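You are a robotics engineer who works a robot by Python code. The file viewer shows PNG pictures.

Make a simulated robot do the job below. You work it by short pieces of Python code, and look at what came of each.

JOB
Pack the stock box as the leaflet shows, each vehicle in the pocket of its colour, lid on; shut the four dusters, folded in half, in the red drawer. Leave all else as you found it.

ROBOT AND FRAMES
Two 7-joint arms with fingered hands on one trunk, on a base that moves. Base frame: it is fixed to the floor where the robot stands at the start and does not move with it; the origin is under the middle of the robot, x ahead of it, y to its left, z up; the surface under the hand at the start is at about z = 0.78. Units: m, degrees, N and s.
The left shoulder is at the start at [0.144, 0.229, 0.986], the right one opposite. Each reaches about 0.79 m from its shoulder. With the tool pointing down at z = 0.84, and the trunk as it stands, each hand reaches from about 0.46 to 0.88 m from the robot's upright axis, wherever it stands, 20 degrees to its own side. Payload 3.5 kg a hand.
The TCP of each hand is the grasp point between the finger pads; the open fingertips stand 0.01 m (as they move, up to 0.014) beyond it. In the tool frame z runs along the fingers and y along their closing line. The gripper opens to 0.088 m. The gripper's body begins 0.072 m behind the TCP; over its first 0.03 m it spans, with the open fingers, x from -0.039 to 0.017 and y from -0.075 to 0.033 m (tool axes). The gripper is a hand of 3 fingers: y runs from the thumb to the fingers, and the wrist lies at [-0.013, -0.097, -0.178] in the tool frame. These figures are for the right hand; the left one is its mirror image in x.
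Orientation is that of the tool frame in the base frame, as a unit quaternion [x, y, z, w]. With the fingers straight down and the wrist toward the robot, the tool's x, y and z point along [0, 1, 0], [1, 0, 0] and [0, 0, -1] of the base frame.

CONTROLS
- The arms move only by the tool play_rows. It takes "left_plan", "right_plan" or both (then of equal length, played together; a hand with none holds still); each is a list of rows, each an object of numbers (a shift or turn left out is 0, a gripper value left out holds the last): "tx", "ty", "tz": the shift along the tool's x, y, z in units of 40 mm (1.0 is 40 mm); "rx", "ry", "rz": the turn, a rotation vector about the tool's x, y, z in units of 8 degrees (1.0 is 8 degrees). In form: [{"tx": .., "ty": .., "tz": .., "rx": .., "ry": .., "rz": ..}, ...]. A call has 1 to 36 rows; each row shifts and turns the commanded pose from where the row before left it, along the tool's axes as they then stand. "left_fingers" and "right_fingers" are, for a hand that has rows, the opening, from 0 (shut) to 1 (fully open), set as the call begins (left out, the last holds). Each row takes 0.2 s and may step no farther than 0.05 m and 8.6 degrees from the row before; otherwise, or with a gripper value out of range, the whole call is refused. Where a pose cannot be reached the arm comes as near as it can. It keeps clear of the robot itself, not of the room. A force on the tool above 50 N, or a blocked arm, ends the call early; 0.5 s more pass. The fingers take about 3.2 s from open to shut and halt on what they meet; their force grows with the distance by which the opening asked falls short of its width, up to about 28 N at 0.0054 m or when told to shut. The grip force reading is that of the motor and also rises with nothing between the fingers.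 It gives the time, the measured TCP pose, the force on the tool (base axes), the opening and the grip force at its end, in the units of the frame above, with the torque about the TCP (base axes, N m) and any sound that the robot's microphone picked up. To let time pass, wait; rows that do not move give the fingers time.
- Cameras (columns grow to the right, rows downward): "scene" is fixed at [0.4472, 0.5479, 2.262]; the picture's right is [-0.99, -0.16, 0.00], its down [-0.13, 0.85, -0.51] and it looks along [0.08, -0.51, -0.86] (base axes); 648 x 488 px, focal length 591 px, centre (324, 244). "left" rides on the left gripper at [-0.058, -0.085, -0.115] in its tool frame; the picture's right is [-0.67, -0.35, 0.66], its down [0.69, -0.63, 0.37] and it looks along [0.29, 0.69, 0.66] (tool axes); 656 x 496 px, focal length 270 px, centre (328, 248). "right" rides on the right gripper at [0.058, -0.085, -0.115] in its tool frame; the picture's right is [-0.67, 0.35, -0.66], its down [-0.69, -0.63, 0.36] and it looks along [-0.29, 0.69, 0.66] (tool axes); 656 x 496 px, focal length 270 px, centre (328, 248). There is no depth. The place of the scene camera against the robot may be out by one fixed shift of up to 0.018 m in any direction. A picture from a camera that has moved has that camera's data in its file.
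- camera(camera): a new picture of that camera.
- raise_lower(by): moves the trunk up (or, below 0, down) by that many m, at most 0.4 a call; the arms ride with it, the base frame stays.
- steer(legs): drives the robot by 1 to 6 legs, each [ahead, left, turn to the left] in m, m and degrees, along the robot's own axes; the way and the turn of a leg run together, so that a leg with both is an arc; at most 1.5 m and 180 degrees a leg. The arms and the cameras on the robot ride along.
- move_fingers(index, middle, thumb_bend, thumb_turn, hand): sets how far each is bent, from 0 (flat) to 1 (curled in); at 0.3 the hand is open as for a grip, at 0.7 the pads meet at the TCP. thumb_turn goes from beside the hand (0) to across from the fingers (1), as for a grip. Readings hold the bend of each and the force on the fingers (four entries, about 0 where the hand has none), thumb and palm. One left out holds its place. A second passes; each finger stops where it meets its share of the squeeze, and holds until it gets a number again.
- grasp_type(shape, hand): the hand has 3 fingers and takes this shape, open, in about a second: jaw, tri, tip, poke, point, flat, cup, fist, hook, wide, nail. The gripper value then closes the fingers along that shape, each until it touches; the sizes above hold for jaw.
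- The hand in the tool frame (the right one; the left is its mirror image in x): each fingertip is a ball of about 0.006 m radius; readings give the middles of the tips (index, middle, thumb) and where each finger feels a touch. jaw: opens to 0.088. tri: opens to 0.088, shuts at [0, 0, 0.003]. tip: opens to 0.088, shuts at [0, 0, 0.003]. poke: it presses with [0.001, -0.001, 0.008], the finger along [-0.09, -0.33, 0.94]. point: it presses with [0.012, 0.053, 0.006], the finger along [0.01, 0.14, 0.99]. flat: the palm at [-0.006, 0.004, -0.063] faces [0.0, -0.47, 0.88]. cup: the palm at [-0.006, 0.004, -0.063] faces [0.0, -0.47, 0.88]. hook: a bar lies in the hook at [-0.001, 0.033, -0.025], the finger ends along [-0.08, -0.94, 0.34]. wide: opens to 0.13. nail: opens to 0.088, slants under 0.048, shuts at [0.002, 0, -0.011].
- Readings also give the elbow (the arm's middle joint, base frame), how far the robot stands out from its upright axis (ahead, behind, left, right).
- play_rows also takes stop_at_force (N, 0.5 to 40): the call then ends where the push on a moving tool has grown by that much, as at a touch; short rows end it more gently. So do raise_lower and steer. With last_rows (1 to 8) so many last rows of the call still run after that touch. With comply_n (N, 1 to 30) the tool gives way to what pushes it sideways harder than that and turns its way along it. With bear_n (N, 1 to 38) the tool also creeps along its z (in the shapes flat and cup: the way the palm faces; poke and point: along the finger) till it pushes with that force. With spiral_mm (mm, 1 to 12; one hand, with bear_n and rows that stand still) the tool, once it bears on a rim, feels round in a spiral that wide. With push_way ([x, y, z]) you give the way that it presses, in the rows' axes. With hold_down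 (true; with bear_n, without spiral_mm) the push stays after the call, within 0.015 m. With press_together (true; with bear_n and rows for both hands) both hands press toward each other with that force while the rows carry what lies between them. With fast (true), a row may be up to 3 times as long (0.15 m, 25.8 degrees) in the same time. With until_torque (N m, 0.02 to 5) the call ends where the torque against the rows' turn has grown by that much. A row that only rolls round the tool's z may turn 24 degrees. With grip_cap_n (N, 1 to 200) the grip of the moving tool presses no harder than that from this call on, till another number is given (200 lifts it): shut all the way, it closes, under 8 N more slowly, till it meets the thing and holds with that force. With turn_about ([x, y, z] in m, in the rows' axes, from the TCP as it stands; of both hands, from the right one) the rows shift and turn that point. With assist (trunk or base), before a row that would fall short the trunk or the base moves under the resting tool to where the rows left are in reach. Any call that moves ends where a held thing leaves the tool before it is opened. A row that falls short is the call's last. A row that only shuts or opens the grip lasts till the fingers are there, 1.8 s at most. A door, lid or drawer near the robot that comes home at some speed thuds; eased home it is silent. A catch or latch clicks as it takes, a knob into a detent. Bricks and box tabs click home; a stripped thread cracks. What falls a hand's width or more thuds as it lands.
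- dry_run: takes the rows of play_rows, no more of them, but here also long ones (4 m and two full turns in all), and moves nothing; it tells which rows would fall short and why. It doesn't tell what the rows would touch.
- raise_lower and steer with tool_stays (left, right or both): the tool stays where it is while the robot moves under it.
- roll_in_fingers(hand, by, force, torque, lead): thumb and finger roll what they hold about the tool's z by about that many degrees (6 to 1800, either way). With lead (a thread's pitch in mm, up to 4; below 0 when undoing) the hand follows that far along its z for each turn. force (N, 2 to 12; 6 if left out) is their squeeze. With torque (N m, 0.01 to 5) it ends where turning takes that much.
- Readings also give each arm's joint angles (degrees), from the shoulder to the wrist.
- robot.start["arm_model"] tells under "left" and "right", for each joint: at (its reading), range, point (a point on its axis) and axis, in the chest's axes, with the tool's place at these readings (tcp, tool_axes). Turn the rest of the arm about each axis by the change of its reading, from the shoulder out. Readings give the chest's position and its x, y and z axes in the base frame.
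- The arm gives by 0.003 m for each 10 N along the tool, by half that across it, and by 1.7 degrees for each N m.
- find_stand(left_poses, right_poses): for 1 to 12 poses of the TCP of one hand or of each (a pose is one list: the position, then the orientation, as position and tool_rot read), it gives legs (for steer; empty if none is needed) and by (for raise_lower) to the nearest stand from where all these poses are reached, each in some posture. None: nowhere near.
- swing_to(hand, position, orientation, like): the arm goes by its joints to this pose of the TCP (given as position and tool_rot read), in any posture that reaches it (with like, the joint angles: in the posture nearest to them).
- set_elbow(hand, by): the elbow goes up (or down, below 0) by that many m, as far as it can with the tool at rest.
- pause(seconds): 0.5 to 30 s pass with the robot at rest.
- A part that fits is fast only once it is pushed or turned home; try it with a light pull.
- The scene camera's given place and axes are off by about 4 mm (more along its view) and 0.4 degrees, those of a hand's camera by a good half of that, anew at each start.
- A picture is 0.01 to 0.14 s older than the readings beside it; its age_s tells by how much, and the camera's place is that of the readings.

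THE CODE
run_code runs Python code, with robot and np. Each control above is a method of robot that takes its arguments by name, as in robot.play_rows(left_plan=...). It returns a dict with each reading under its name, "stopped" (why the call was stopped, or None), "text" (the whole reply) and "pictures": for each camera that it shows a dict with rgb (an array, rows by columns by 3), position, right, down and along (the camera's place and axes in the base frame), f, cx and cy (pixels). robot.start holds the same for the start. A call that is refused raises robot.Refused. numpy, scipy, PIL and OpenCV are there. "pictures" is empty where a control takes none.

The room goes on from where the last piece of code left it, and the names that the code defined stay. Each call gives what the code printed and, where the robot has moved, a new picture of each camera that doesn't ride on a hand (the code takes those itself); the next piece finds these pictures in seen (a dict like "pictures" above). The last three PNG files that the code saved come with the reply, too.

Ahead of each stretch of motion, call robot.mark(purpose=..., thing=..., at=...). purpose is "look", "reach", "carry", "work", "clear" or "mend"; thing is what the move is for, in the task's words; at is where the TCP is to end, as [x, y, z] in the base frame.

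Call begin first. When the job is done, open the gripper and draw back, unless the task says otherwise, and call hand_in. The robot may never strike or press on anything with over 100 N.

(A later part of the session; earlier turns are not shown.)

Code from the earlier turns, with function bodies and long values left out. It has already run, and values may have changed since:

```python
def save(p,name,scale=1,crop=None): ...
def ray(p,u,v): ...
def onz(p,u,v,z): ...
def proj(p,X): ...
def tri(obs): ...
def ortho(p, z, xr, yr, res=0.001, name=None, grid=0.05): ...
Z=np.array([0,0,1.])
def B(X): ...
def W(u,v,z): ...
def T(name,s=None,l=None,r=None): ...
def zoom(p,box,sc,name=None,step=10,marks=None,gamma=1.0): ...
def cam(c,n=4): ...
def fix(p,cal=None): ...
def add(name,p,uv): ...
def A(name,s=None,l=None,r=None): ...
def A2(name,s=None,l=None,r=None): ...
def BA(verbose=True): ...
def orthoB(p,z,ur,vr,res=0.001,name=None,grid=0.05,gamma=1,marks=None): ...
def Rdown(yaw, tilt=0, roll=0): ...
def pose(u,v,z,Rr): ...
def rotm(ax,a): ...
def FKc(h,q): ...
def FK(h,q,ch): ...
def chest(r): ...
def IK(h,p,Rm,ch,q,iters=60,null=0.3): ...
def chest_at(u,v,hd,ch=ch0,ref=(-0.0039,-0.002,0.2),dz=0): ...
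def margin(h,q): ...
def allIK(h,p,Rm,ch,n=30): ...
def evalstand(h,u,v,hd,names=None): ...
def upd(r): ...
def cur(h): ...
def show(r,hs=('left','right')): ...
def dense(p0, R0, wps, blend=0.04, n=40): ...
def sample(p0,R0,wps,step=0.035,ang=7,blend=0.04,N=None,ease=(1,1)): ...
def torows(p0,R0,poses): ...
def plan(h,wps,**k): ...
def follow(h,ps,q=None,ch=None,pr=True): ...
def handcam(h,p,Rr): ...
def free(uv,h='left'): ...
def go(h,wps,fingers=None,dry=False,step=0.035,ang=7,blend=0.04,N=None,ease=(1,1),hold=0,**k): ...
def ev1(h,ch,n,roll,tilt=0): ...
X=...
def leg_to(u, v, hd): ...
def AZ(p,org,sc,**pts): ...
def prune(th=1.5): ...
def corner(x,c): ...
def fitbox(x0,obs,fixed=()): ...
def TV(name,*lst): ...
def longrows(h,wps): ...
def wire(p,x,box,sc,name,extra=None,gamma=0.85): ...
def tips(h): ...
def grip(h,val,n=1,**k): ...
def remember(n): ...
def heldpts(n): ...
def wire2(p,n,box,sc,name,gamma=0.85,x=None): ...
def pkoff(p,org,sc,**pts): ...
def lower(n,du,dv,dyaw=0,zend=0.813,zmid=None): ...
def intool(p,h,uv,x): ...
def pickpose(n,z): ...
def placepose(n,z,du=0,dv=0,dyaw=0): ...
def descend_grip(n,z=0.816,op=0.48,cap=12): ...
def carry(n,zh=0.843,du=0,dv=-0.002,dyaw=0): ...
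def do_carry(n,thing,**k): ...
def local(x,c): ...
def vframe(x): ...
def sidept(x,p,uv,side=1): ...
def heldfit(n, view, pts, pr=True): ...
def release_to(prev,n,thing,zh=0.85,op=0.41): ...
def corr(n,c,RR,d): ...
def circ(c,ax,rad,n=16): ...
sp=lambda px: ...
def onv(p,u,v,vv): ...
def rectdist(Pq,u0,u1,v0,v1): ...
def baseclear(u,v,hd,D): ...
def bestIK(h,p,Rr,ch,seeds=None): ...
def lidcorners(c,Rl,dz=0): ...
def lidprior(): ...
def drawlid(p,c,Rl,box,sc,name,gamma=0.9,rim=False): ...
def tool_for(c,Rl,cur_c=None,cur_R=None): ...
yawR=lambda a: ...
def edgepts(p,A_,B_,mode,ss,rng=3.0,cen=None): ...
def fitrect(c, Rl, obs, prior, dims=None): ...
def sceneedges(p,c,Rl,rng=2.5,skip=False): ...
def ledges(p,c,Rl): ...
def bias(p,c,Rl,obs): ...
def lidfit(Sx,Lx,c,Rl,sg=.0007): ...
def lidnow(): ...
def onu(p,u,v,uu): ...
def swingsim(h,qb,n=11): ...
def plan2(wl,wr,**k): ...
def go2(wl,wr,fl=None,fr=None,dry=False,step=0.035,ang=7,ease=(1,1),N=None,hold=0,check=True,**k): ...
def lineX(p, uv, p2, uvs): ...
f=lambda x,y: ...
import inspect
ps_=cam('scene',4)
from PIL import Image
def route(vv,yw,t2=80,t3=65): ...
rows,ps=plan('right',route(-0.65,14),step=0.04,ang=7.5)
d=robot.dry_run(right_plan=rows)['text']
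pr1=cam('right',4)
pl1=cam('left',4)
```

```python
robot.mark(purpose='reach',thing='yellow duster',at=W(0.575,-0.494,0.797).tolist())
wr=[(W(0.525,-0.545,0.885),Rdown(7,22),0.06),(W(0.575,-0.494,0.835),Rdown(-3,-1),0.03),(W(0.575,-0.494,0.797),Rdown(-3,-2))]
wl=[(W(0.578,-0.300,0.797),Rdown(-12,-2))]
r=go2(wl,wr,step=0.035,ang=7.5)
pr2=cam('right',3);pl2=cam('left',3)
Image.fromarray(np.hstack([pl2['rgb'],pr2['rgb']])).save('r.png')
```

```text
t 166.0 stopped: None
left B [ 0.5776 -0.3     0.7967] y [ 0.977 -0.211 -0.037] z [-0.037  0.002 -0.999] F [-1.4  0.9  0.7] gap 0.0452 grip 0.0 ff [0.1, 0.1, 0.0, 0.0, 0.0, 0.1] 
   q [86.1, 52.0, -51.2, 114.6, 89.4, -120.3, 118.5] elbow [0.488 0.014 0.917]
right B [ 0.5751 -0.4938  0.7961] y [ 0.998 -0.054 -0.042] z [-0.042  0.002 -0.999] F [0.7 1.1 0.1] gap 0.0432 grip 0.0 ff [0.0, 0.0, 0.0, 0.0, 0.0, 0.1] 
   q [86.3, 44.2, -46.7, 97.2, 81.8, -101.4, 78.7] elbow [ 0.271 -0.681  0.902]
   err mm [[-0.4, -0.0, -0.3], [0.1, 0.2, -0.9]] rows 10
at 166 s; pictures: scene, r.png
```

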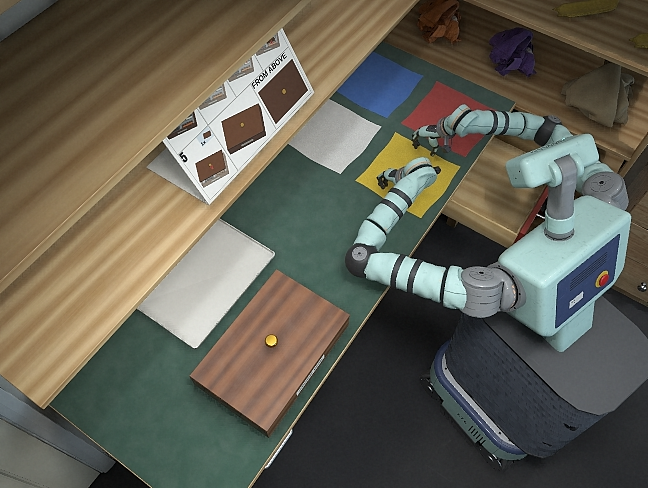

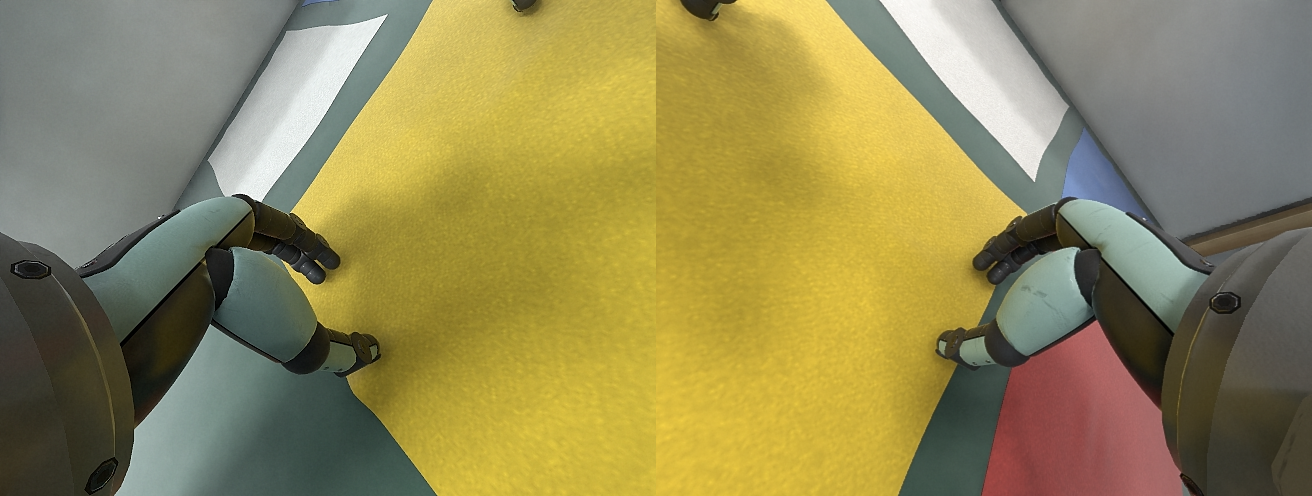

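```python
robot.mark(purpose='reach',thing='yellow duster',at=W(0.575,-0.494,0.788).tolist())
z0=[dict(tx=0)]
r=upd(robot.play_rows(left_plan=z0*6,right_plan=z0*6,bear_n=4));show(r)
for h in ('left','right'):print(r.get(h+'_touch'),r[h+'_fingertips'],[B(t).round(4) for t in tips(h)])
```

```text
t 167.6 stopped: None
left B [ 0.5779 -0.3003  0.7924] y [ 0.977 -0.211 -0.035] z [-0.036  0.    -0.999] F [-0.9  0.6  1.4] gap 0.0452 grip 0.1 ff [0.1, 0.1, 0.1, 0.0, 0.0, 0.0] 
   q [85.5, 51.8, -51.3, 114.3, 88.3, -119.8, 118.1] elbow [0.488 0.014 0.914]
right B [ 0.5749 -0.4934  0.7911] y [ 0.998 -0.057 -0.037] z [-0.037  0.003 -0.999] F [2.2 0.5 4.1] gap 0.044 grip 0.1 ff [0.0, 0.0, 0.1, 0.1, 0.1, 0.0] 
   q [85.6, 44.0, -46.9, 97.4, 80.6, -100.5, 78.5] elbow [ 0.27  -0.682  0.899]
None [[-0.0041, 0.0292, 0.0032], [0.009, 0.0286, 0.003], [0.0, -0.0304, 0.0012]] [array([ 0.6054, -0.3105,  0.7882]), array([ 0.6076, -0.2976,  0.7883]), array([ 0.5481, -0.2939,  0.7923])]
None [[0.0051, 0.0282, 0.0027], [-0.0095, 0.0278, 0.0026], [0.0004, -0.0292, 0.0026]] [array([ 0.6032, -0.4899,  0.7874]), array([ 0.602 , -0.5044,  0.7875]), array([ 0.5457, -0.4913,  0.7896])]
at 168 s; pictures: scene
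```

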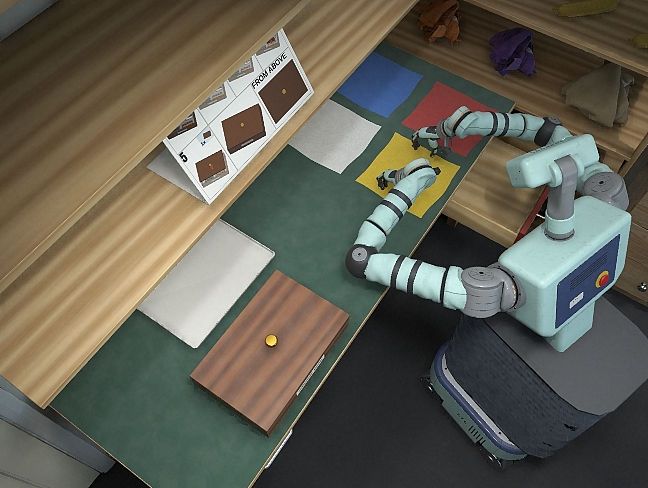

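```python
r=upd(robot.play_rows(left_plan=z0*6,right_plan=z0*6,bear_n=6));show(r)
for h in ('left','right'):print(r.get(h+'_touch'),r[h+'_fingertips'],[B(t).round(4) for t in tips(h)],r.get(h+'_mean force'))
```

```text
t 169.0 stopped: None
left B [ 0.5778 -0.2999  0.7917] y [ 0.977 -0.211 -0.03 ] z [-0.031 -0.001 -1.   ] F [-0.4 -0.7  6.1] gap 0.0456 grip 0.2 ff [0.0, 0.0, 0.1, 0.0, 0.0, 0.1] 
   q [85.2, 51.8, -51.3, 114.5, 87.7, -119.5, 117.9] elbow [0.487 0.015 0.913]
right B [ 0.5745 -0.4939  0.7911] y [ 0.998 -0.057 -0.034] z [-0.034  0.004 -0.999] F [1.9 0.2 4.5] gap 0.0444 grip 0.1 ff [0.0, 0.0, 0.0, 0.0, 0.0, 0.0] 
   q [85.5, 44.0, -46.8, 97.3, 80.5, -100.4, 78.4] elbow [ 0.27  -0.682  0.898]
None [[-0.0041, 0.0292, 0.0032], [0.009, 0.0286, 0.003], [0.0, -0.0304, 0.0012]] [array([ 0.6053, -0.3101,  0.7876]), array([ 0.6075, -0.2972,  0.7878]), array([ 0.548 , -0.2935,  0.7914])] [-0.54, -0.37, 4.81]
None [[0.0051, 0.0282, 0.0027], [-0.0095, 0.0278, 0.0026], [0.0004, -0.0292, 0.0026]] [array([ 0.6029, -0.4904,  0.7875]), array([ 0.6017, -0.5049,  0.7875]), array([ 0.5453, -0.4918,  0.7895])] [2.6, -0.87, 5.8]
at 169 s; pictures: scene
```

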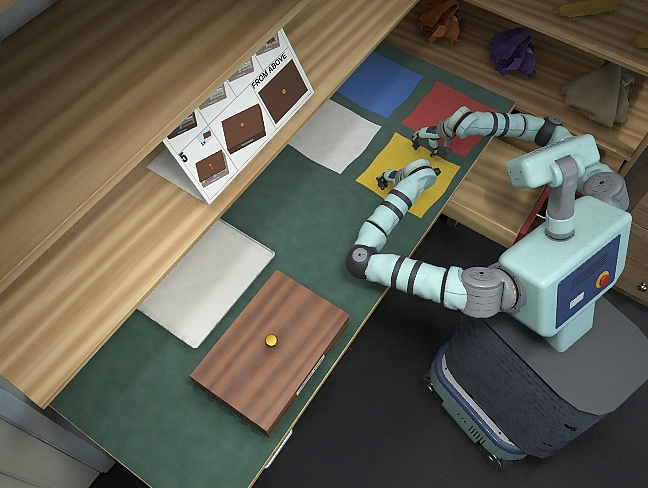

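```python
robot.mark(purpose='work',thing='yellow duster',at=W(0.575,-0.494,0.791).tolist())
r=upd(robot.play_rows(left_plan=z0*9,right_plan=z0*9,left_fingers=0,right_fingers=0,bear_n=5,grip_cap_n=15));show(r)
for h in ('left','right'):print(r.get(h+'_touch'),r[h+'_fingertips'],r[h+'_bend'],r.get(h+'_mean force'))
def both(name='r.png',n=3):
    global PL,PR
    PL=cam('left',n);PR=cam('right',n)
    Image.fromarray(np.hstack([PL['rgb'],PR['rgb']])).save(name)
both()
```

```text
t 173.6 stopped: None
left B [ 0.5774 -0.2998  0.7915] y [ 0.977 -0.211 -0.036] z [-0.037 -0.001 -0.999] F [-0.6 -0.6  6.5] gap 0.0 grip 14.8 ff [0.0, 0.1, 0.0, 0.0, 0.0, 0.1] 
   q [85.2, 51.8, -51.3, 114.4, 87.9, -119.4, 117.9] elbow [0.487 0.015 0.913]
right B [ 0.5743 -0.4934  0.7915] y [ 0.998 -0.054 -0.038] z [-0.038  0.004 -0.999] F [2.2 1.6 4.7] gap 0.0 grip 15.2 ff [0.0, 0.0, 0.0, 0.0, 0.0, 0.0] 
   q [85.7, 44.0, -46.9, 97.2, 80.8, -100.5, 78.3] elbow [ 0.27  -0.682  0.899]
None [[-0.0053, 0.004, 0.0043], [0.01, -0.0015, 0.0016], [-0.001, -0.0057, 0.0038]] [0.69, 0.72, 0.7, 1.0] [-0.47, 1.5, 4.76]
None [[0.0048, 0.0022, 0.0029], [-0.0102, 0.0027, 0.0036], [-0.0001, -0.0081, 0.0043]] [0.7, 0.7, 0.7, 1.0] [1.92, 0.25, 4.95]
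at 174 s; pictures: scene, r.png
```

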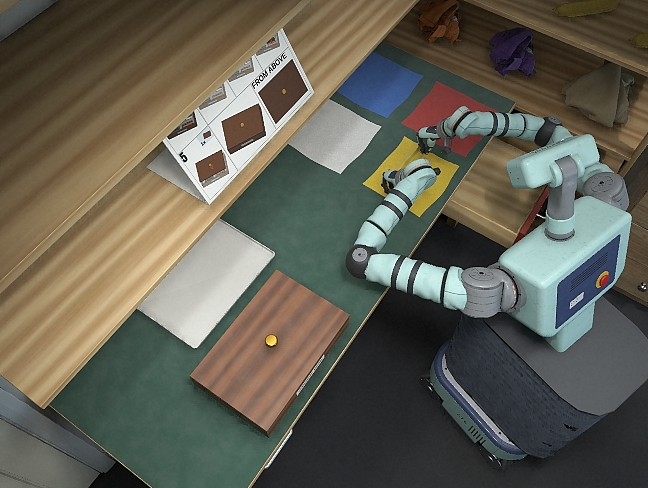

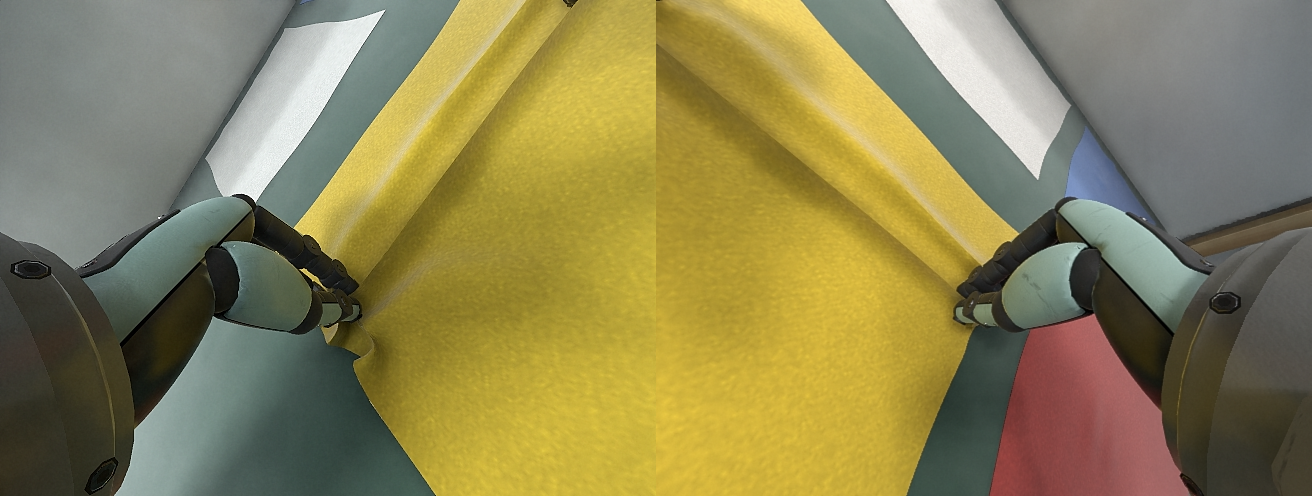

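```python
a=Image.fromarray(PL['rgb']).crop((270,190,450,400)).resize((720,840),Image.LANCZOS)
b=Image.fromarray(PR['rgb']).crop((220,190,400,400)).resize((720,840),Image.LANCZOS)
Image.fromarray(np.hstack([np.array(a),np.array(b)])).save('z.png')
s2=cam('scene',4)
I1=orthoB(ps_,0.78,(0.42,0.76),(-0.58,-0.22),0.0006);I2=orthoB(s2,0.78,(0.42,0.76),(-0.58,-0.22),0.0006)
Image.fromarray(np.hstack([np.array(I1),np.array(I2)])).save('o.png')
I1=orthoB(PL,0.781,(0.42,0.76),(-0.58,-0.22),0.0006);I2=orthoB(PR,0.781,(0.42,0.76),(-0.58,-0.22),0.0006)
Image.fromarray(np.hstack([np.array(I1),np.array(I2)])).save('o2.png')
```

```text
at 174 s; pictures: z.png, o.png, o2.png
```

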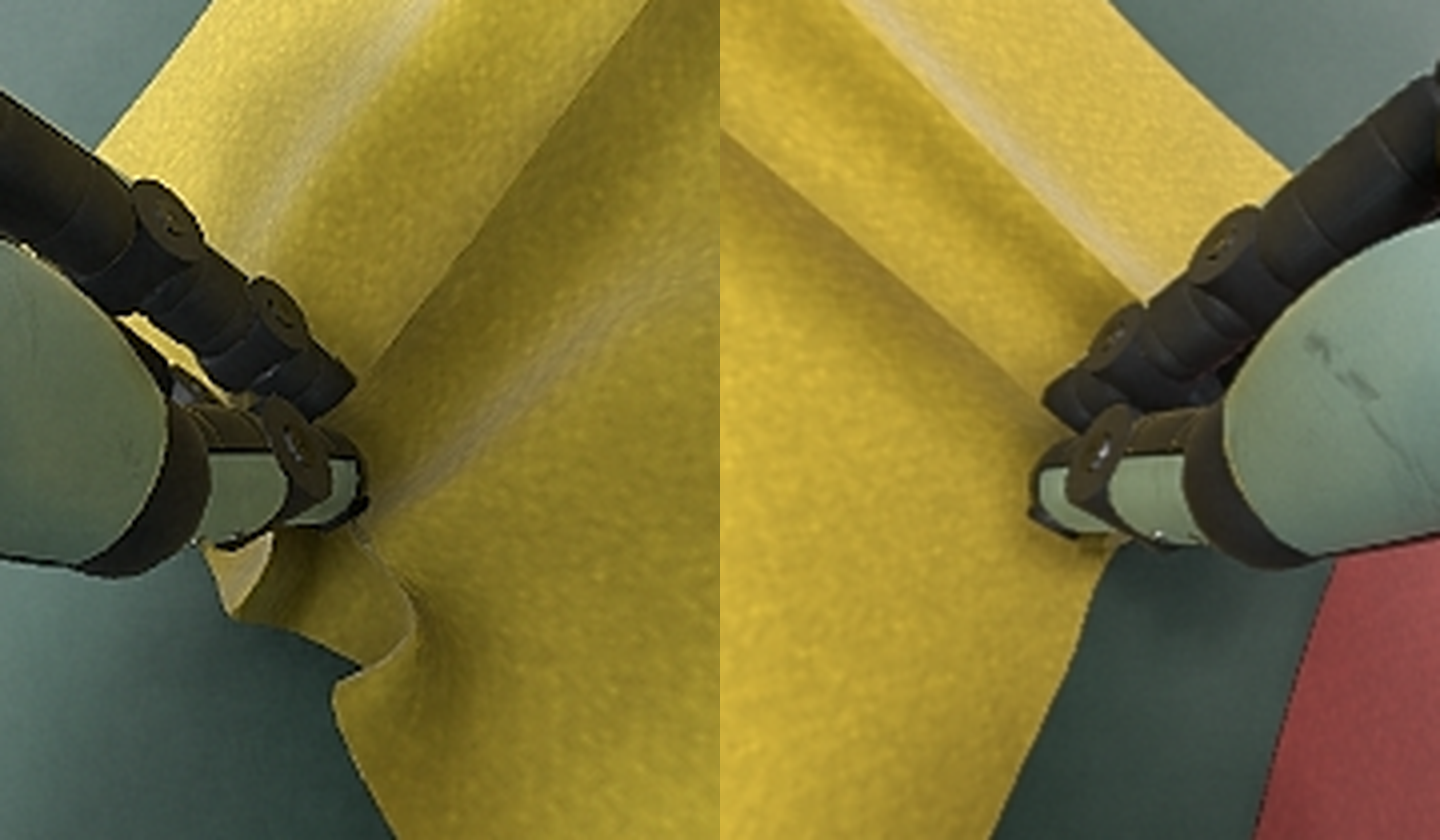

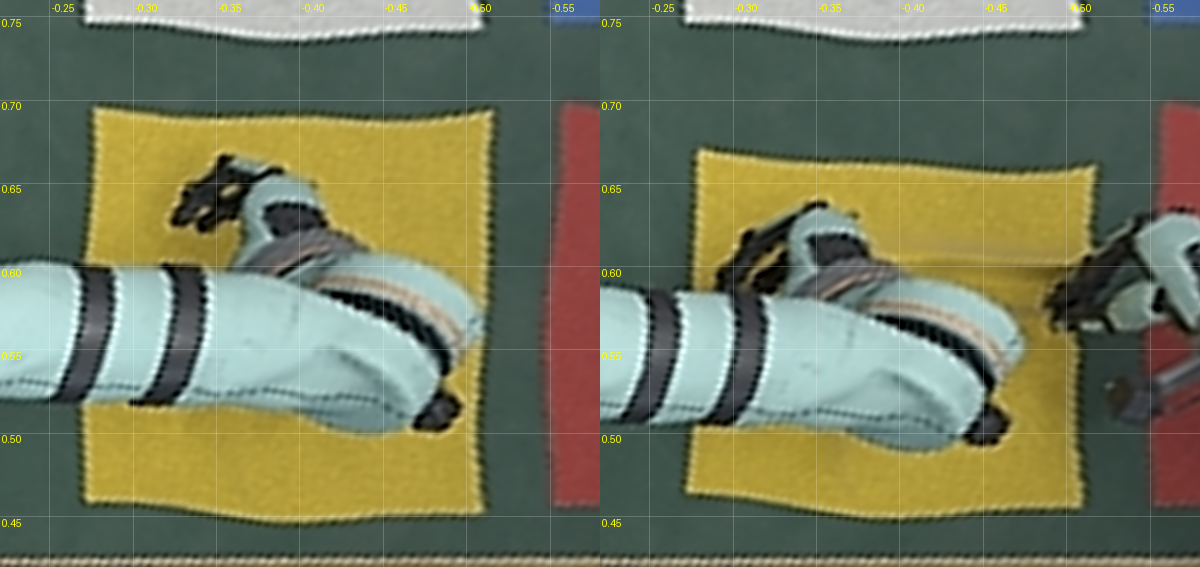

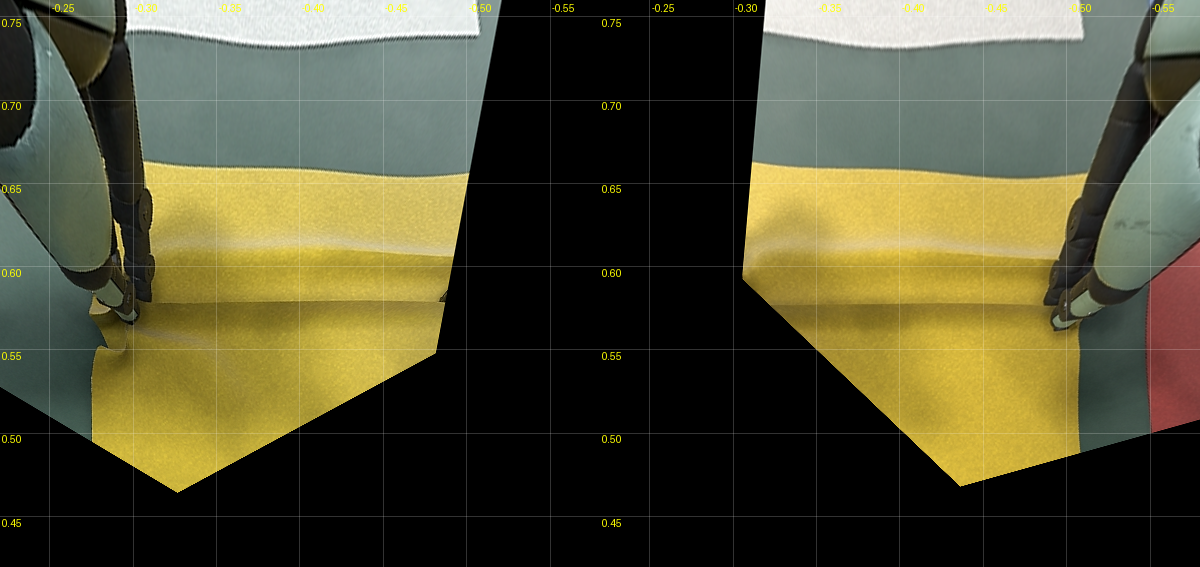

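```python
robot.mark(purpose='carry',thing='yellow duster',at=W(0.575,-0.494,0.83).tolist())
pl,Rl=cur('left');pr,Rr_=cur('right')
r=go2([(pl+0.04*Z,Rl)],[(pr+0.04*Z,Rr_)],step=0.012)
both()
```

```text
t 175.4 stopped: None
left B [ 0.5777 -0.2997  0.8293] y [ 0.977 -0.211 -0.035] z [-0.036  0.    -0.999] F [-1.5 -0.5  0.1] gap 0.0 grip 15.3 ff [0.1, 0.0, 0.0, 0.0, 0.1, 0.0] 
   q [90.8, 53.5, -50.9, 114.3, 95.5, -122.6, 119.9] elbow [0.492 0.013 0.941]
right B [ 0.5742 -0.4934  0.8293] y [ 0.998 -0.054 -0.039] z [-0.039  0.002 -0.999] F [-1.4  1.2 -1.9] gap 0.0 grip 14.3 ff [0.0, 0.0, 0.0, 0.1, 0.1, 0.0] 
   q [90.2, 45.2, -46.0, 97.2, 86.8, -104.8, 80.3] elbow [ 0.277 -0.682  0.923]
   err mm [[0.3, 0.0, -2.2], [-0.1, -0.0, -2.2]] rows 6
at 175 s; pictures: scene, r.png
```

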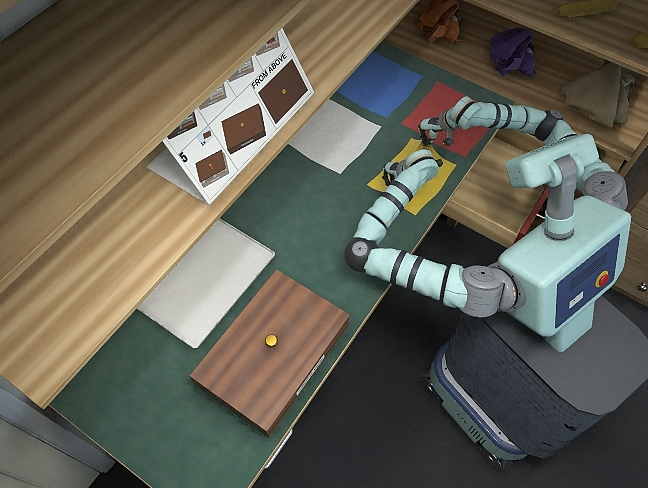

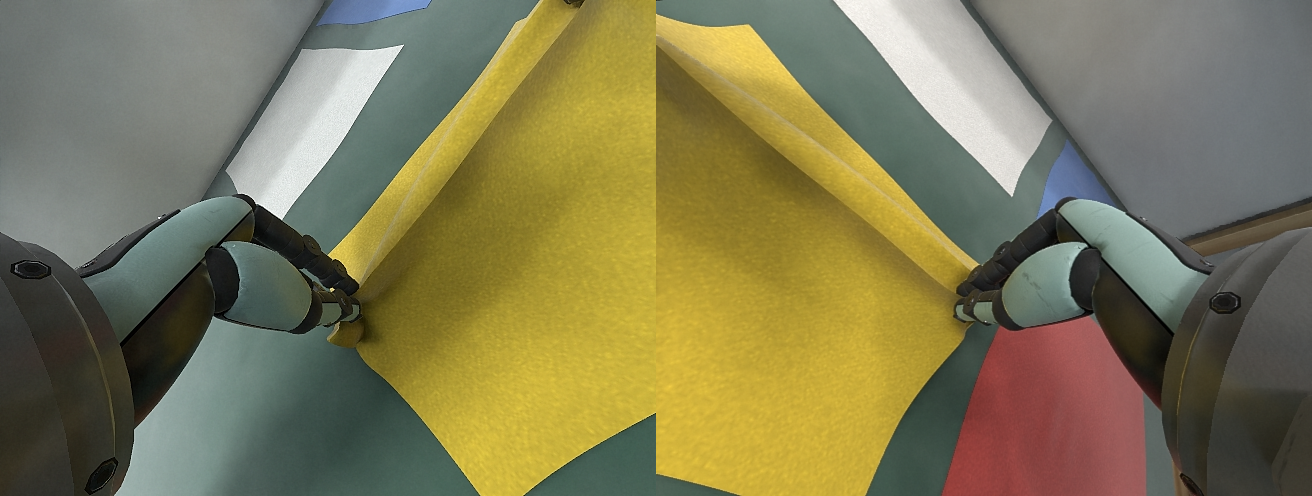

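```python
robot.mark(purpose='carry',thing='yellow duster',at=W(0.50,-0.54,0.93).tolist())
HW=0.097
def pair(pts,yl=-12,yr=-3,t=-2,hw=None):
    hw=HW if hw is None else hw
    wl=[];wr=[]
    for p in pts:
        u,v,z=p[:3];o=p[3] if len(p)>3 else {}
        b=(o.get('b',0.04),)
        wl.append((W(u+o.get('du',0),v+hw,z),Rdown(o.get('yl',yl),o.get('t',t)))+b)
        wr.append((W(u-o.get('du',0),v-hw,z),Rdown(o.get('yr',yr),o.get('t',t)))+b)
    return wl,wr
r=go2(*pair([(0.576,-0.397,0.915),(0.50,-0.445,0.93,dict(yl=-15))]),step=0.025)
both()
```

```text
t 177.8 stopped: None
left B [ 0.4994 -0.3497  0.9293] y [ 0.966 -0.258 -0.037] z [-0.036  0.007 -0.999] F [-0.   0.8 -0.2] gap 0.0 grip 15.4 ff [0.0, 0.0, 0.1, 0.0, 0.0, 0.0] 
   q [116.1, 49.5, -59.6, 114.9, 119.8, -130.8, 137.3] elbow [ 0.492 -0.044  1.048]
right B [ 0.501  -0.5429  0.9296] y [ 0.998 -0.054 -0.037] z [-0.037  0.003 -0.999] F [ 0.4  2.  -1.3] gap 0.0 grip 15.1 ff [0.0, 0.1, 0.0, 0.0, 0.0, 0.1] 
   q [96.8, 62.8, -40.9, 109.6, 109.1, -113.4, 85.8] elbow [ 0.225 -0.736  0.99 ]
   err mm [[-0.6, -1.7, -0.7], [1.0, -0.9, -0.4]] rows 9
at 178 s; pictures: scene, r.png
```

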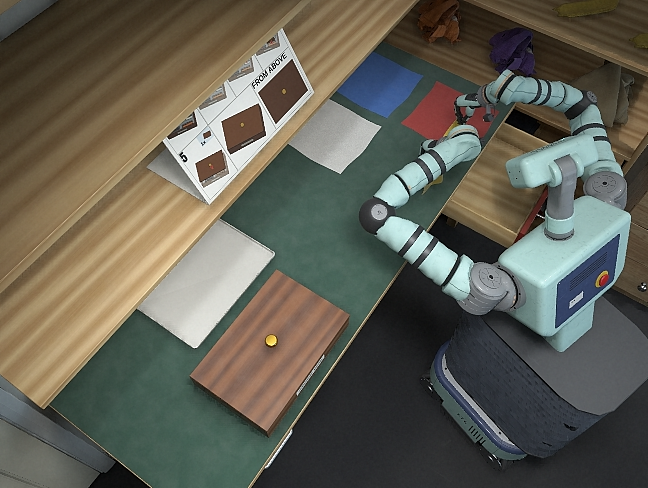

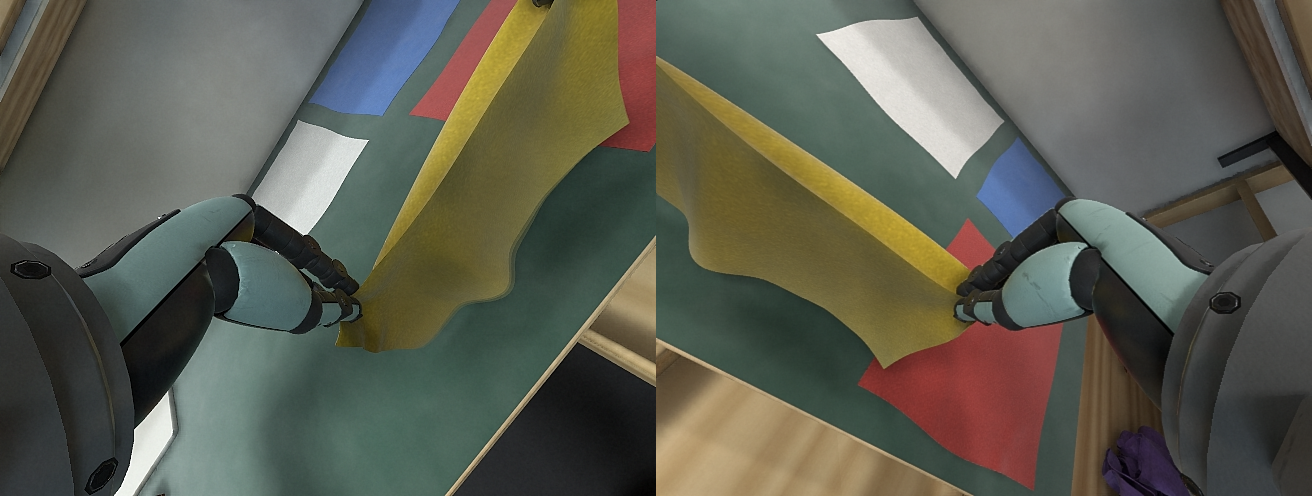

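```python
both(n=1)
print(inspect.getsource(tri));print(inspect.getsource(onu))
a=Image.fromarray(PL['rgb']).crop((300,180,560,400)).resize((1040,880),Image.LANCZOS);a.save('z.png')
s2=cam('scene',4)
Image.fromarray(s2['rgb']).crop((390,90,520,220)).resize((910,910),Image.LANCZOS).save('o.png')
X=tri([(PL,(628,123)),(PR,(228,368))]);print(X)
```

```text
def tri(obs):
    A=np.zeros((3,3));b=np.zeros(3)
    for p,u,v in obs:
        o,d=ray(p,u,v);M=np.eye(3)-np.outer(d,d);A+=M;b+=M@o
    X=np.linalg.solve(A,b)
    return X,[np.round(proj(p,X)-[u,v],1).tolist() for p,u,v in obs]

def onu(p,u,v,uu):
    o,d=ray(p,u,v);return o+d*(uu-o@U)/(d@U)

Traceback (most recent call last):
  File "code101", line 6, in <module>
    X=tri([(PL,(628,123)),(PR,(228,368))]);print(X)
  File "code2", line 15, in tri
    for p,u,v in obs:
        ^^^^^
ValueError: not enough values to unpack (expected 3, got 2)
at 178 s; pictures: r.png, z.png, o.png
```

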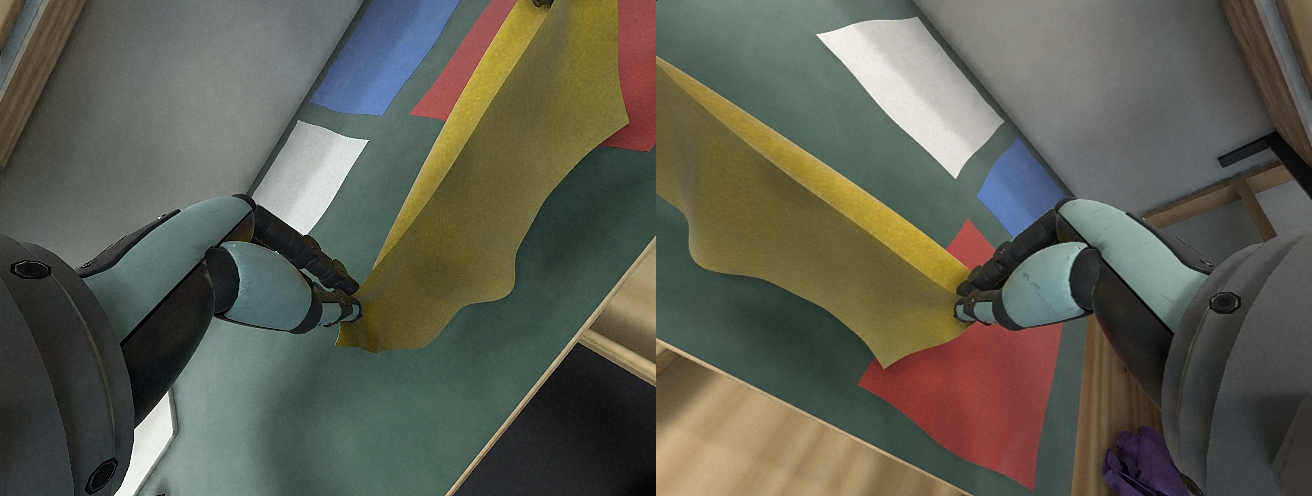

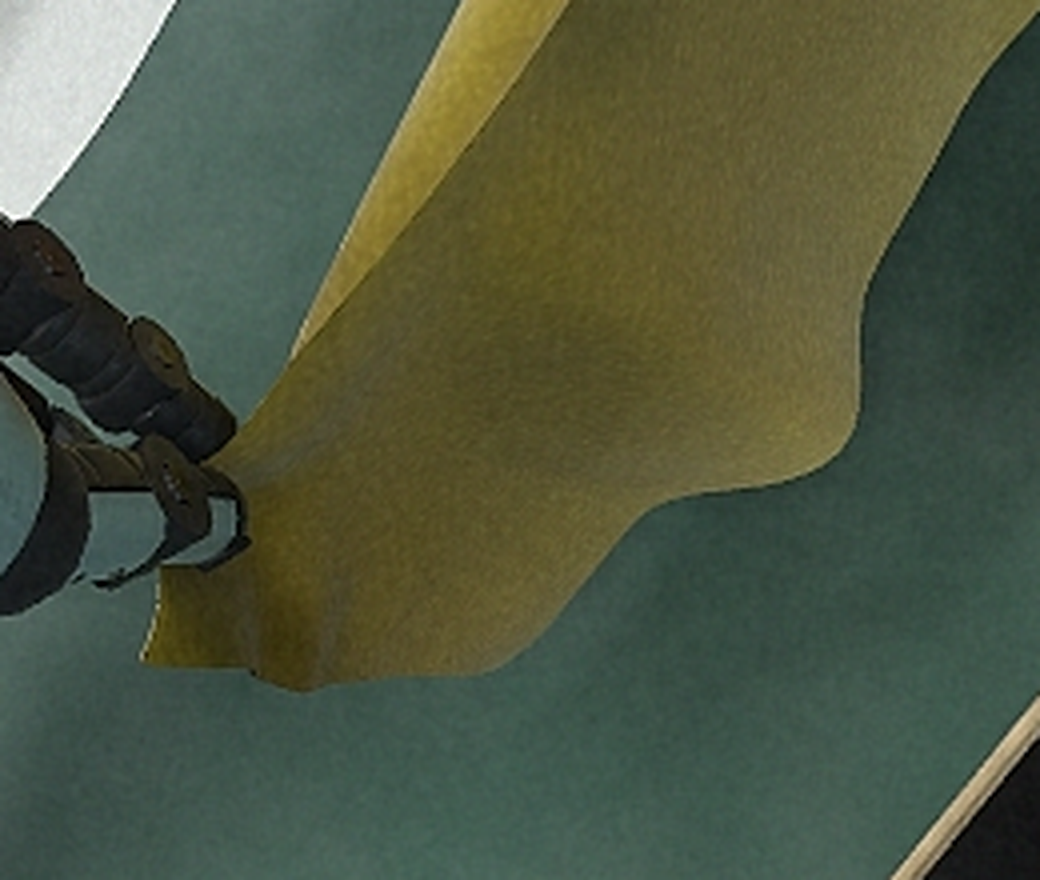

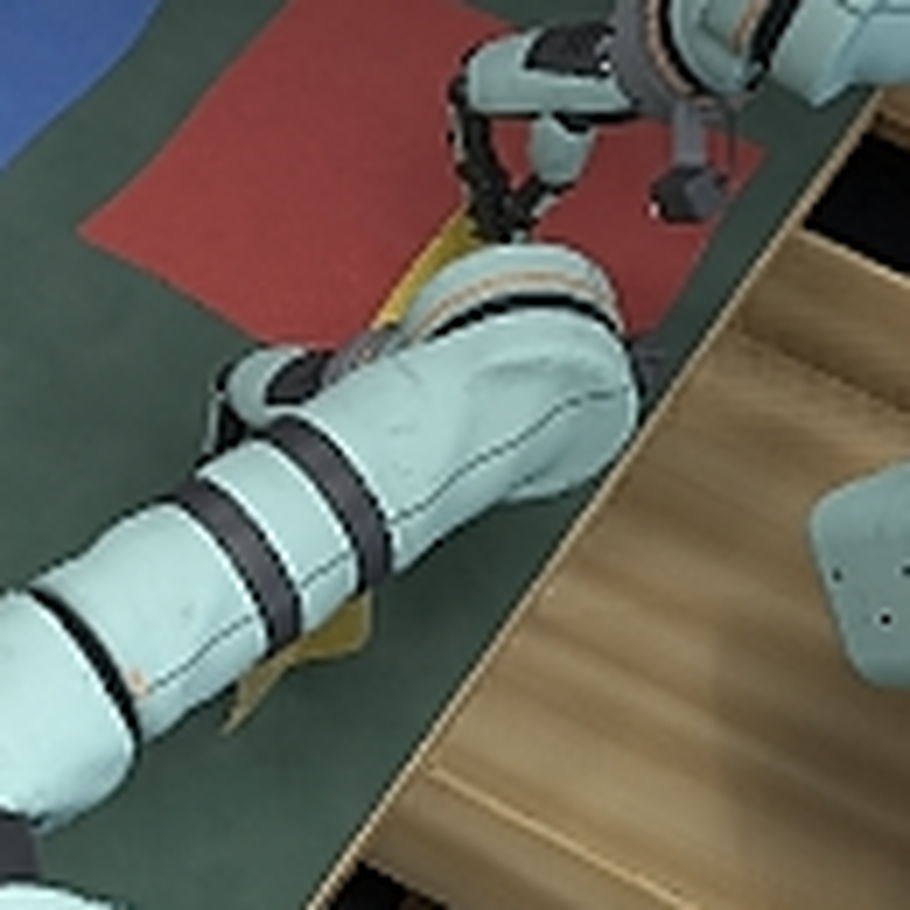

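```python
X,e=tri([(PL,628,123),(PR,228,368)]);print(B(X),e)
X,e=tri([(PL,336,345),(s2,390+225/7,90+732/7)]);print(B(X),e)
X,e=tri([(PL,513,288),(PR,38,262)]);print(B(X),e)
VC=-0.625
path=[(0.36,-0.56,0.925,dict(yl=-25,yr=0)),(0.255,VC,0.86,dict(yl=-30,yr=5)),(0.245,VC,0.79,dict(yl=-30,yr=5,b=0.02))]
lay=[(0.285,VC,0.755,dict(yl=-30,yr=5,t=0,b=0.02)),(0.335,VC,0.71,dict(yl=-30,yr=5,t=4,b=0.02)),(0.372,VC,0.672,dict(yl=-30,yr=5,t=8))]
go2(*pair(path+lay),step=0.025,dry=True)
a,pa,b,pb=plan2(*pair(path+lay),step=0.03)
o=follow('left',pa);print();o=follow('right',pb)
```

```text
[ 0.4739 -0.5619  0.8   ] [[-3.5, -0.2], [-1.1, 2.2]]
[ 0.5064 -0.3024  0.8736] [[8.6, 13.7], [-2.1, -3.4]]
[ 0.4655 -0.4146  0.8102] [[-2.8, -1.2], [-2.5, 2.5]]
24 left hand would fall short: row 13 (row 13: the arm would meet the robot's body; short by 0.025 m and 1.0 degrees; another posture of the arm reaches the last pose; with assist the robot looks for a place from which the rows are in reach)
left fingertips at the last pose, as now bent (base frame): [[0.113, -0.642, 0.669], [0.123, -0.628, 0.67], [0.112, -0.631, 0.667]]
right fingertips at the last pose, as now bent (base frame): [[0.036, -0.807, 0.668], [0.029, -0.821, 0.669], [0.026, -0.809, 0.667]]
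[ 0.489 -0.358  0.929] [ 121.   49.  -65.  114.  118. -124.  135.] m 30.0 e 0.0 elb [ 0.49 -0.05  1.06] wr [ 0.41 -0.32  1.11]
[ 0.472 -0.372  0.928] [ 125.   48.  -70.  114.  117. -119.  135.] m 30.0 e 0.0 elb [ 0.48 -0.06  1.08] wr [ 0.39 -0.33  1.11]
[ 0.449 -0.39   0.928] [ 130.   44.  -74.  114.  118. -115.  136.] m 30.0 e 0.0 elb [ 0.47 -0.08  1.1 ] wr [ 0.37 -0.35  1.11]
[ 0.427 -0.408  0.927] [ 134.   41.  -76.  113.  118. -112.  137.] m 31.0 e 0.0 elb [ 0.46 -0.1   1.12] wr [ 0.35 -0.37  1.11]
[ 0.405 -0.427  0.926] [ 137.   37.  -78.  112.  118. -110.  137.] m 32.0 e 0.0 elb [ 0.45 -0.12  1.13] wr [ 0.33 -0.38  1.11]
[ 0.383 -0.445  0.925] [ 140.   33.  -79.  110.  118. -108.  138.] m 30.0 e 0.0 elb [ 0.44 -0.15  1.14] wr [ 0.3  -0.4   1.11]
[ 0.36  -0.462  0.921] [ 142.   29.  -80.  108.  118. -106.  139.] m 28.0 e 0.0 elb [ 0.43 -0.17  1.14] wr [ 0.28 -0.41  1.1 ]
[ 0.338 -0.477  0.911] [ 143.   24.  -81.  107.  118. -105.  140.] m 27.0 e 0.0 elb [ 0.42 -0.19  1.14] wr [ 0.26 -0.43  1.09]
[ 0.316 -0.49   0.898] [ 144.   20.  -81.  105.  116. -103.  142.] m 26.0 e 0.0 elb [ 0.4  -0.21  1.14] wr [ 0.24 -0.44  1.08]
[ 0.295 -0.504  0.884] [ 145.   15.  -82.  103.  115. -102.  143.] m 25.0 e 0.0 elb [ 0.39 -0.23  1.13] wr [ 0.22 -0.45  1.07]
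[ 0.273 -0.517  0.87 ] [ 145.   11.  -82.  101.  114. -102.  144.] m 25.0 e 0.0 elb [ 0.38 -0.25  1.13] wr [ 0.2  -0.46  1.05]
[ 0.257 -0.526  0.849] [ 144.    6.  -83.   99.  112. -101.  146.] m 26.0 e 0.0 elb [ 0.37 -0.26  1.11] wr [ 0.18 -0.47  1.03]
[ 0.25  -0.528  0.822] [142.   3. -85.  99. 109. -99. 148.] m 24.0 e 0.0 elb [ 0.36 -0.27  1.1 ] wr [ 0.18 -0.47  1.  ]
[ 0.249 -0.528  0.793] [140.   1. -88.  99. 105. -98. 150.] m 22.0 e 0.0 elb [ 0.36 -0.28  1.08] wr [ 0.18 -0.47  0.97]
[ 0.267 -0.528  0.771] [136.   1. -91.  99. 100. -97. 150.] m 22.0 e 0.0 elb [ 0.38 -0.28  1.06] wr [ 0.19 -0.47  0.95]
[ 0.288 -0.528  0.752] [132.   2. -93.  99.  95. -97. 149.] m 23.0 e 0.0 elb [ 0.39 -0.27  1.04] wr [ 0.21 -0.47  0.93]
[ 0.309 -0.528  0.733] [128.   3. -95.  99.  89. -97. 149.] m 23.0 e 0.0 elb [ 0.4  -0.27  1.02] wr [ 0.23 -0.47  0.91]
[ 0.331 -0.528  0.714] [123.   4. -96.  98.  83. -98. 148.] m 24.0 e 0.0 elb [ 0.41 -0.26  1.  ] wr [ 0.24 -0.46  0.88]
[ 0.351 -0.528  0.694] [117.   5. -97.  96.  77. -99. 146.] m 26.0 e 0.0 elb [ 0.42 -0.25  0.97] wr [ 0.26 -0.46  0.86]
[ 0.365 -0.528  0.679] [ 113.    6.  -96.   95.   72. -100.  145.] m 27.0 e 0.0 elb [ 0.43 -0.24  0.95] wr [ 0.27 -0.46  0.84]
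[ 0.372 -0.528  0.672] [ 109.    6.  -95.   94.   69. -102.  143.] m 29.0 e 0.0 elb [ 0.43 -0.24  0.93] wr [ 0.27 -0.46  0.83]

[ 0.491 -0.551  0.929] [  96.   66.  -41.  111.  109. -110.   84.] m 33.0 e 0.0 elb [ 0.21 -0.74  0.99] wr [ 0.4  -0.56  1.11]
[ 0.473 -0.566  0.929] [  94.   71.  -41.  114.  111. -107.   81.] m 30.0 e 0.0 elb [ 0.19 -0.76  1.  ] wr [ 0.38 -0.57  1.11]
[ 0.451 -0.584  0.928] [  92.   77.  -39.  118.  112. -104.   78.] m 26.0 e 0.0 elb [ 0.16 -0.77  1.  ] wr [ 0.36 -0.59  1.11]
[ 0.428 -0.602  0.927] [  88.   84.  -36.  121.  114. -100.   74.] m 23.0 e 0.0 elb [ 0.13 -0.78  1.01] wr [ 0.34 -0.61  1.11]
[ 0.406 -0.62   0.927] [ 83.  91. -33. 123. 116. -94.  68.] m 21.0 e 0.0 elb [ 0.09 -0.78  1.02] wr [ 0.32 -0.63  1.11]
[ 0.384 -0.638  0.926] [ 76.  99. -29. 125. 118. -87.  61.] m 19.0 e 0.0 elb [ 0.05 -0.78  1.04] wr [ 0.29 -0.65  1.11]
[ 0.361 -0.655  0.921] [ 68. 110. -26. 126. 120. -74.  50.] m 18.0 e 0.0 elb [ 0.   -0.77  1.07] wr [ 0.27 -0.67  1.1 ]
[ 0.339 -0.67   0.911] [ 65. 122. -32. 128. 124. -59.  37.] m 16.0 e 0.0 elb [-0.03 -0.74  1.11] wr [ 0.25 -0.68  1.09]
[ 0.317 -0.684  0.898] [ 70. 129. -43. 131. 126. -52.  26.] m 13.0 e 0.0 elb [-0.06 -0.73  1.12] wr [ 0.23 -0.7   1.08]
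[ 0.295 -0.697  0.885] [ 76. 133. -54. 132. 128. -48.  17.] m 12.0 e 0.0 elb [-0.08 -0.72  1.12] wr [ 0.21 -0.71  1.07]
[ 0.274 -0.71   0.871] [ 82. 136. -64. 133. 129. -46.   8.] m 11.0 e 0.0 elb [-0.1  -0.71  1.12] wr [ 0.18 -0.73  1.05]
[ 0.257 -0.719  0.85 ] [ 86. 137. -73. 134. 128. -43.   2.] m 10.0 e 0.0 elb [-0.11 -0.71  1.11] wr [ 0.17 -0.74  1.03]
[ 0.25  -0.722  0.822] [ 86. 137. -80. 135. 122. -38.  -0.] m 9.0 e 0.0 elb [-0.11 -0.71  1.1 ] wr [ 0.16 -0.74  1.  ]
[ 0.249 -0.722  0.794] [ 85. 135. -85. 136. 115. -32.   0.] m 8.0 e 0.0 elb [-0.1  -0.72  1.1 ] wr [ 0.16 -0.74  0.97]
[ 0.266 -0.722  0.771] [ 81. 129. -85. 134. 105. -26.   6.] m 10.0 e 0.0 elb [-0.07 -0.73  1.1 ] wr [ 0.17 -0.74  0.95]
[ 0.288 -0.722  0.752] [ 78. 123. -84. 132.  94. -23.  15.] m 12.0 e 0.0 elb [-0.05 -0.75  1.08] wr [ 0.19 -0.74  0.93]
[ 0.309 -0.722  0.733] [ 76. 118. -83. 129.  82. -20.  24.] m 15.0 e 0.0 elb [-0.03 -0.76  1.07] wr [ 0.21 -0.74  0.91]
[ 0.33  -0.722  0.714] [ 74. 112. -84. 126.  69. -18.  35.] m 18.0 e 0.0 elb [-0.01 -0.77  1.05] wr [ 0.22 -0.74  0.89]
[ 0.351 -0.722  0.694] [ 72. 107. -83. 122.  54. -16.  48.] m 22.0 e 0.0 elb [ 0.01 -0.78  1.03] wr [ 0.24 -0.74  0.86]
[ 0.365 -0.722  0.679] [ 68. 103. -80. 119.  44. -15.  57.] m 25.0 e 0.0 elb [ 0.02 -0.79  1.02] wr [ 0.25 -0.75  0.84]
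[ 0.372 -0.722  0.672] [ 66. 101. -78. 118.  40. -15.  60.] m 26.0 e 0.0 elb [ 0.03 -0.79  1.01] wr [ 0.25 -0.75  0.83]
at 178 s; pictures: scene
```

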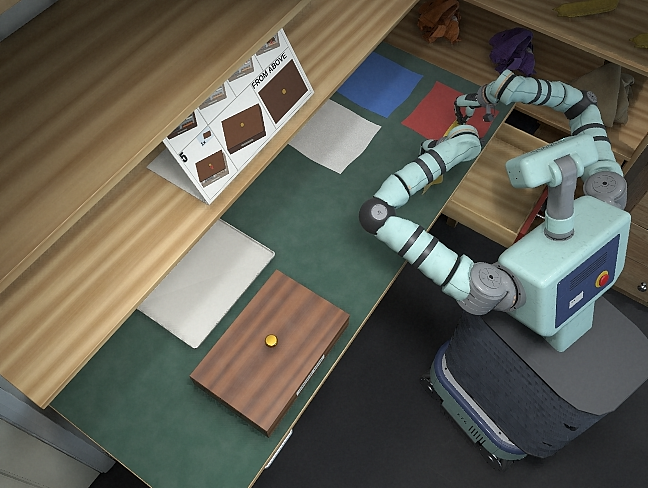

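```python
def drawerpath(VC,t1=-15,yl=-28,yr=3,dz=0,u0=0.245):
    path=[(0.36,-0.56,0.925,dict(yl=yl,yr=yr,t=t1*0.6)),(u0+0.012,VC,0.85+dz,dict(yl=yl,yr=yr,t=t1)),(u0,VC,0.785+dz,dict(yl=yl,yr=yr,t=t1,b=0.02))]
    lay=[(u0+0.04,VC,0.755+dz,dict(yl=yl,yr=yr,t=t1*0.7,b=0.02)),(0.335,VC,0.71+dz,dict(yl=yl,yr=yr,t=0,b=0.02)),(0.372,VC,0.674+dz,dict(yl=yl,yr=yr,t=8))]
    return path,lay
for t1 in (-10,-15,-22):
    path,lay=drawerpath(-0.625,t1)
    go2(*pair(path+lay),step=0.025,dry=True)
```

```text
24 left hand would fall short: row 13 (row 13: the arm would meet the robot's body; short by 0.012 m and 0.0 degrees; another posture of the arm reaches the last pose; with assist the robot looks for a place from which the rows are in reach)
left fingertips at the last pose, as now bent (base frame): [[0.114, -0.642, 0.671], [0.123, -0.628, 0.672], [0.112, -0.631, 0.669]]
right fingertips at the last pose, as now bent (base frame): [[0.036, -0.808, 0.67], [0.029, -0.821, 0.671], [0.026, -0.81, 0.669]]
24 left hand would fall short: row 14 (row 14: the arm would meet the robot's body; short by 0.024 m and 1.0 degrees; another posture of the arm reaches the last pose; with assist the robot looks for a place from which the rows are in reach)
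left fingertips at the last pose, as now bent (base frame): [[0.114, -0.642, 0.67], [0.123, -0.628, 0.672], [0.112, -0.631, 0.669]]
right fingertips at the last pose, as now bent (base frame): [[0.036, -0.808, 0.671], [0.029, -0.821, 0.671], [0.026, -0.81, 0.669]]
24 left hand would fall short: row 14 (row 14: the arm would meet the robot's body; short by 0.011 m and 0.0 degrees; another posture of the arm reaches the last pose; with assist the robot looks for a place from which the rows are in reach)
left fingertips at the last pose, as now bent (base frame): [[0.113, -0.642, 0.671], [0.122, -0.627, 0.672], [0.111, -0.631, 0.669]]
right fingertips at the last pose, as now bent (base frame): [[0.036, -0.808, 0.67], [0.028, -0.821, 0.671], [0.026, -0.809, 0.669]]
at 178 s; pictures: scene
```

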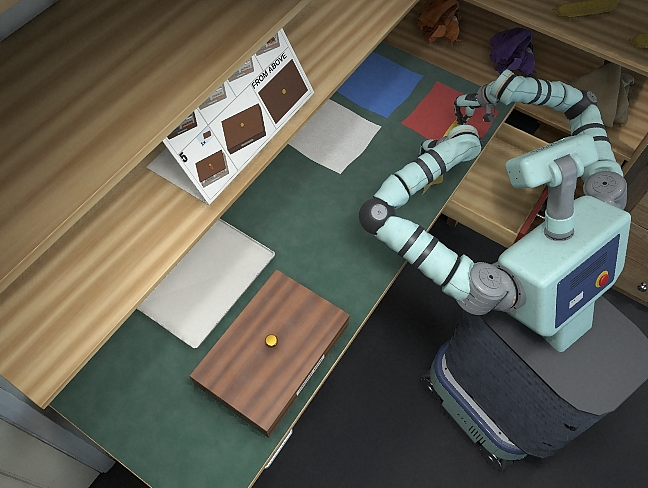

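```python
for VC,t1,yl,u0 in ((-0.625,-28,-28,0.245),(-0.625,-22,-45,0.245),(-0.625,-22,-15,0.245),(-0.65,-22,-28,0.245),(-0.625,-22,-28,0.26),(-0.65,-15,-40,0.255)):
    path,lay=drawerpath(VC,t1,yl=yl,u0=u0)
    a,pa,b,pb=plan2(*pair(path+lay),step=0.025)
    print(VC,t1,yl,u0,robot.dry_run(left_plan=a,right_plan=b)['text'].split('\n')[0][:160])
```

```text
-0.625 -28 -28 0.245 every row is in reach
-0.625 -22 -45 0.245 every row is in reach
-0.625 -22 -15 0.245 left hand would fall short: row 14 (row 14: the arm would meet the robot's body; short by 0.024 m and 1.0 degrees; another posture of the arm reaches the last p
-0.65 -22 -28 0.245 left hand would fall short: row 14, 15 (row 14: the arm would meet the robot's body; short by 0.024 m and 1.0 degrees; another posture of the arm reaches the la
-0.625 -22 -28 0.26 every row is in reach
-0.65 -15 -40 0.255 left hand would fall short: row 14, 15 (row 14: the arm would meet the robot's body; short by 0.011 m and 0.0 degrees; another posture of the arm reaches the la
at 178 s; pictures: scene
```

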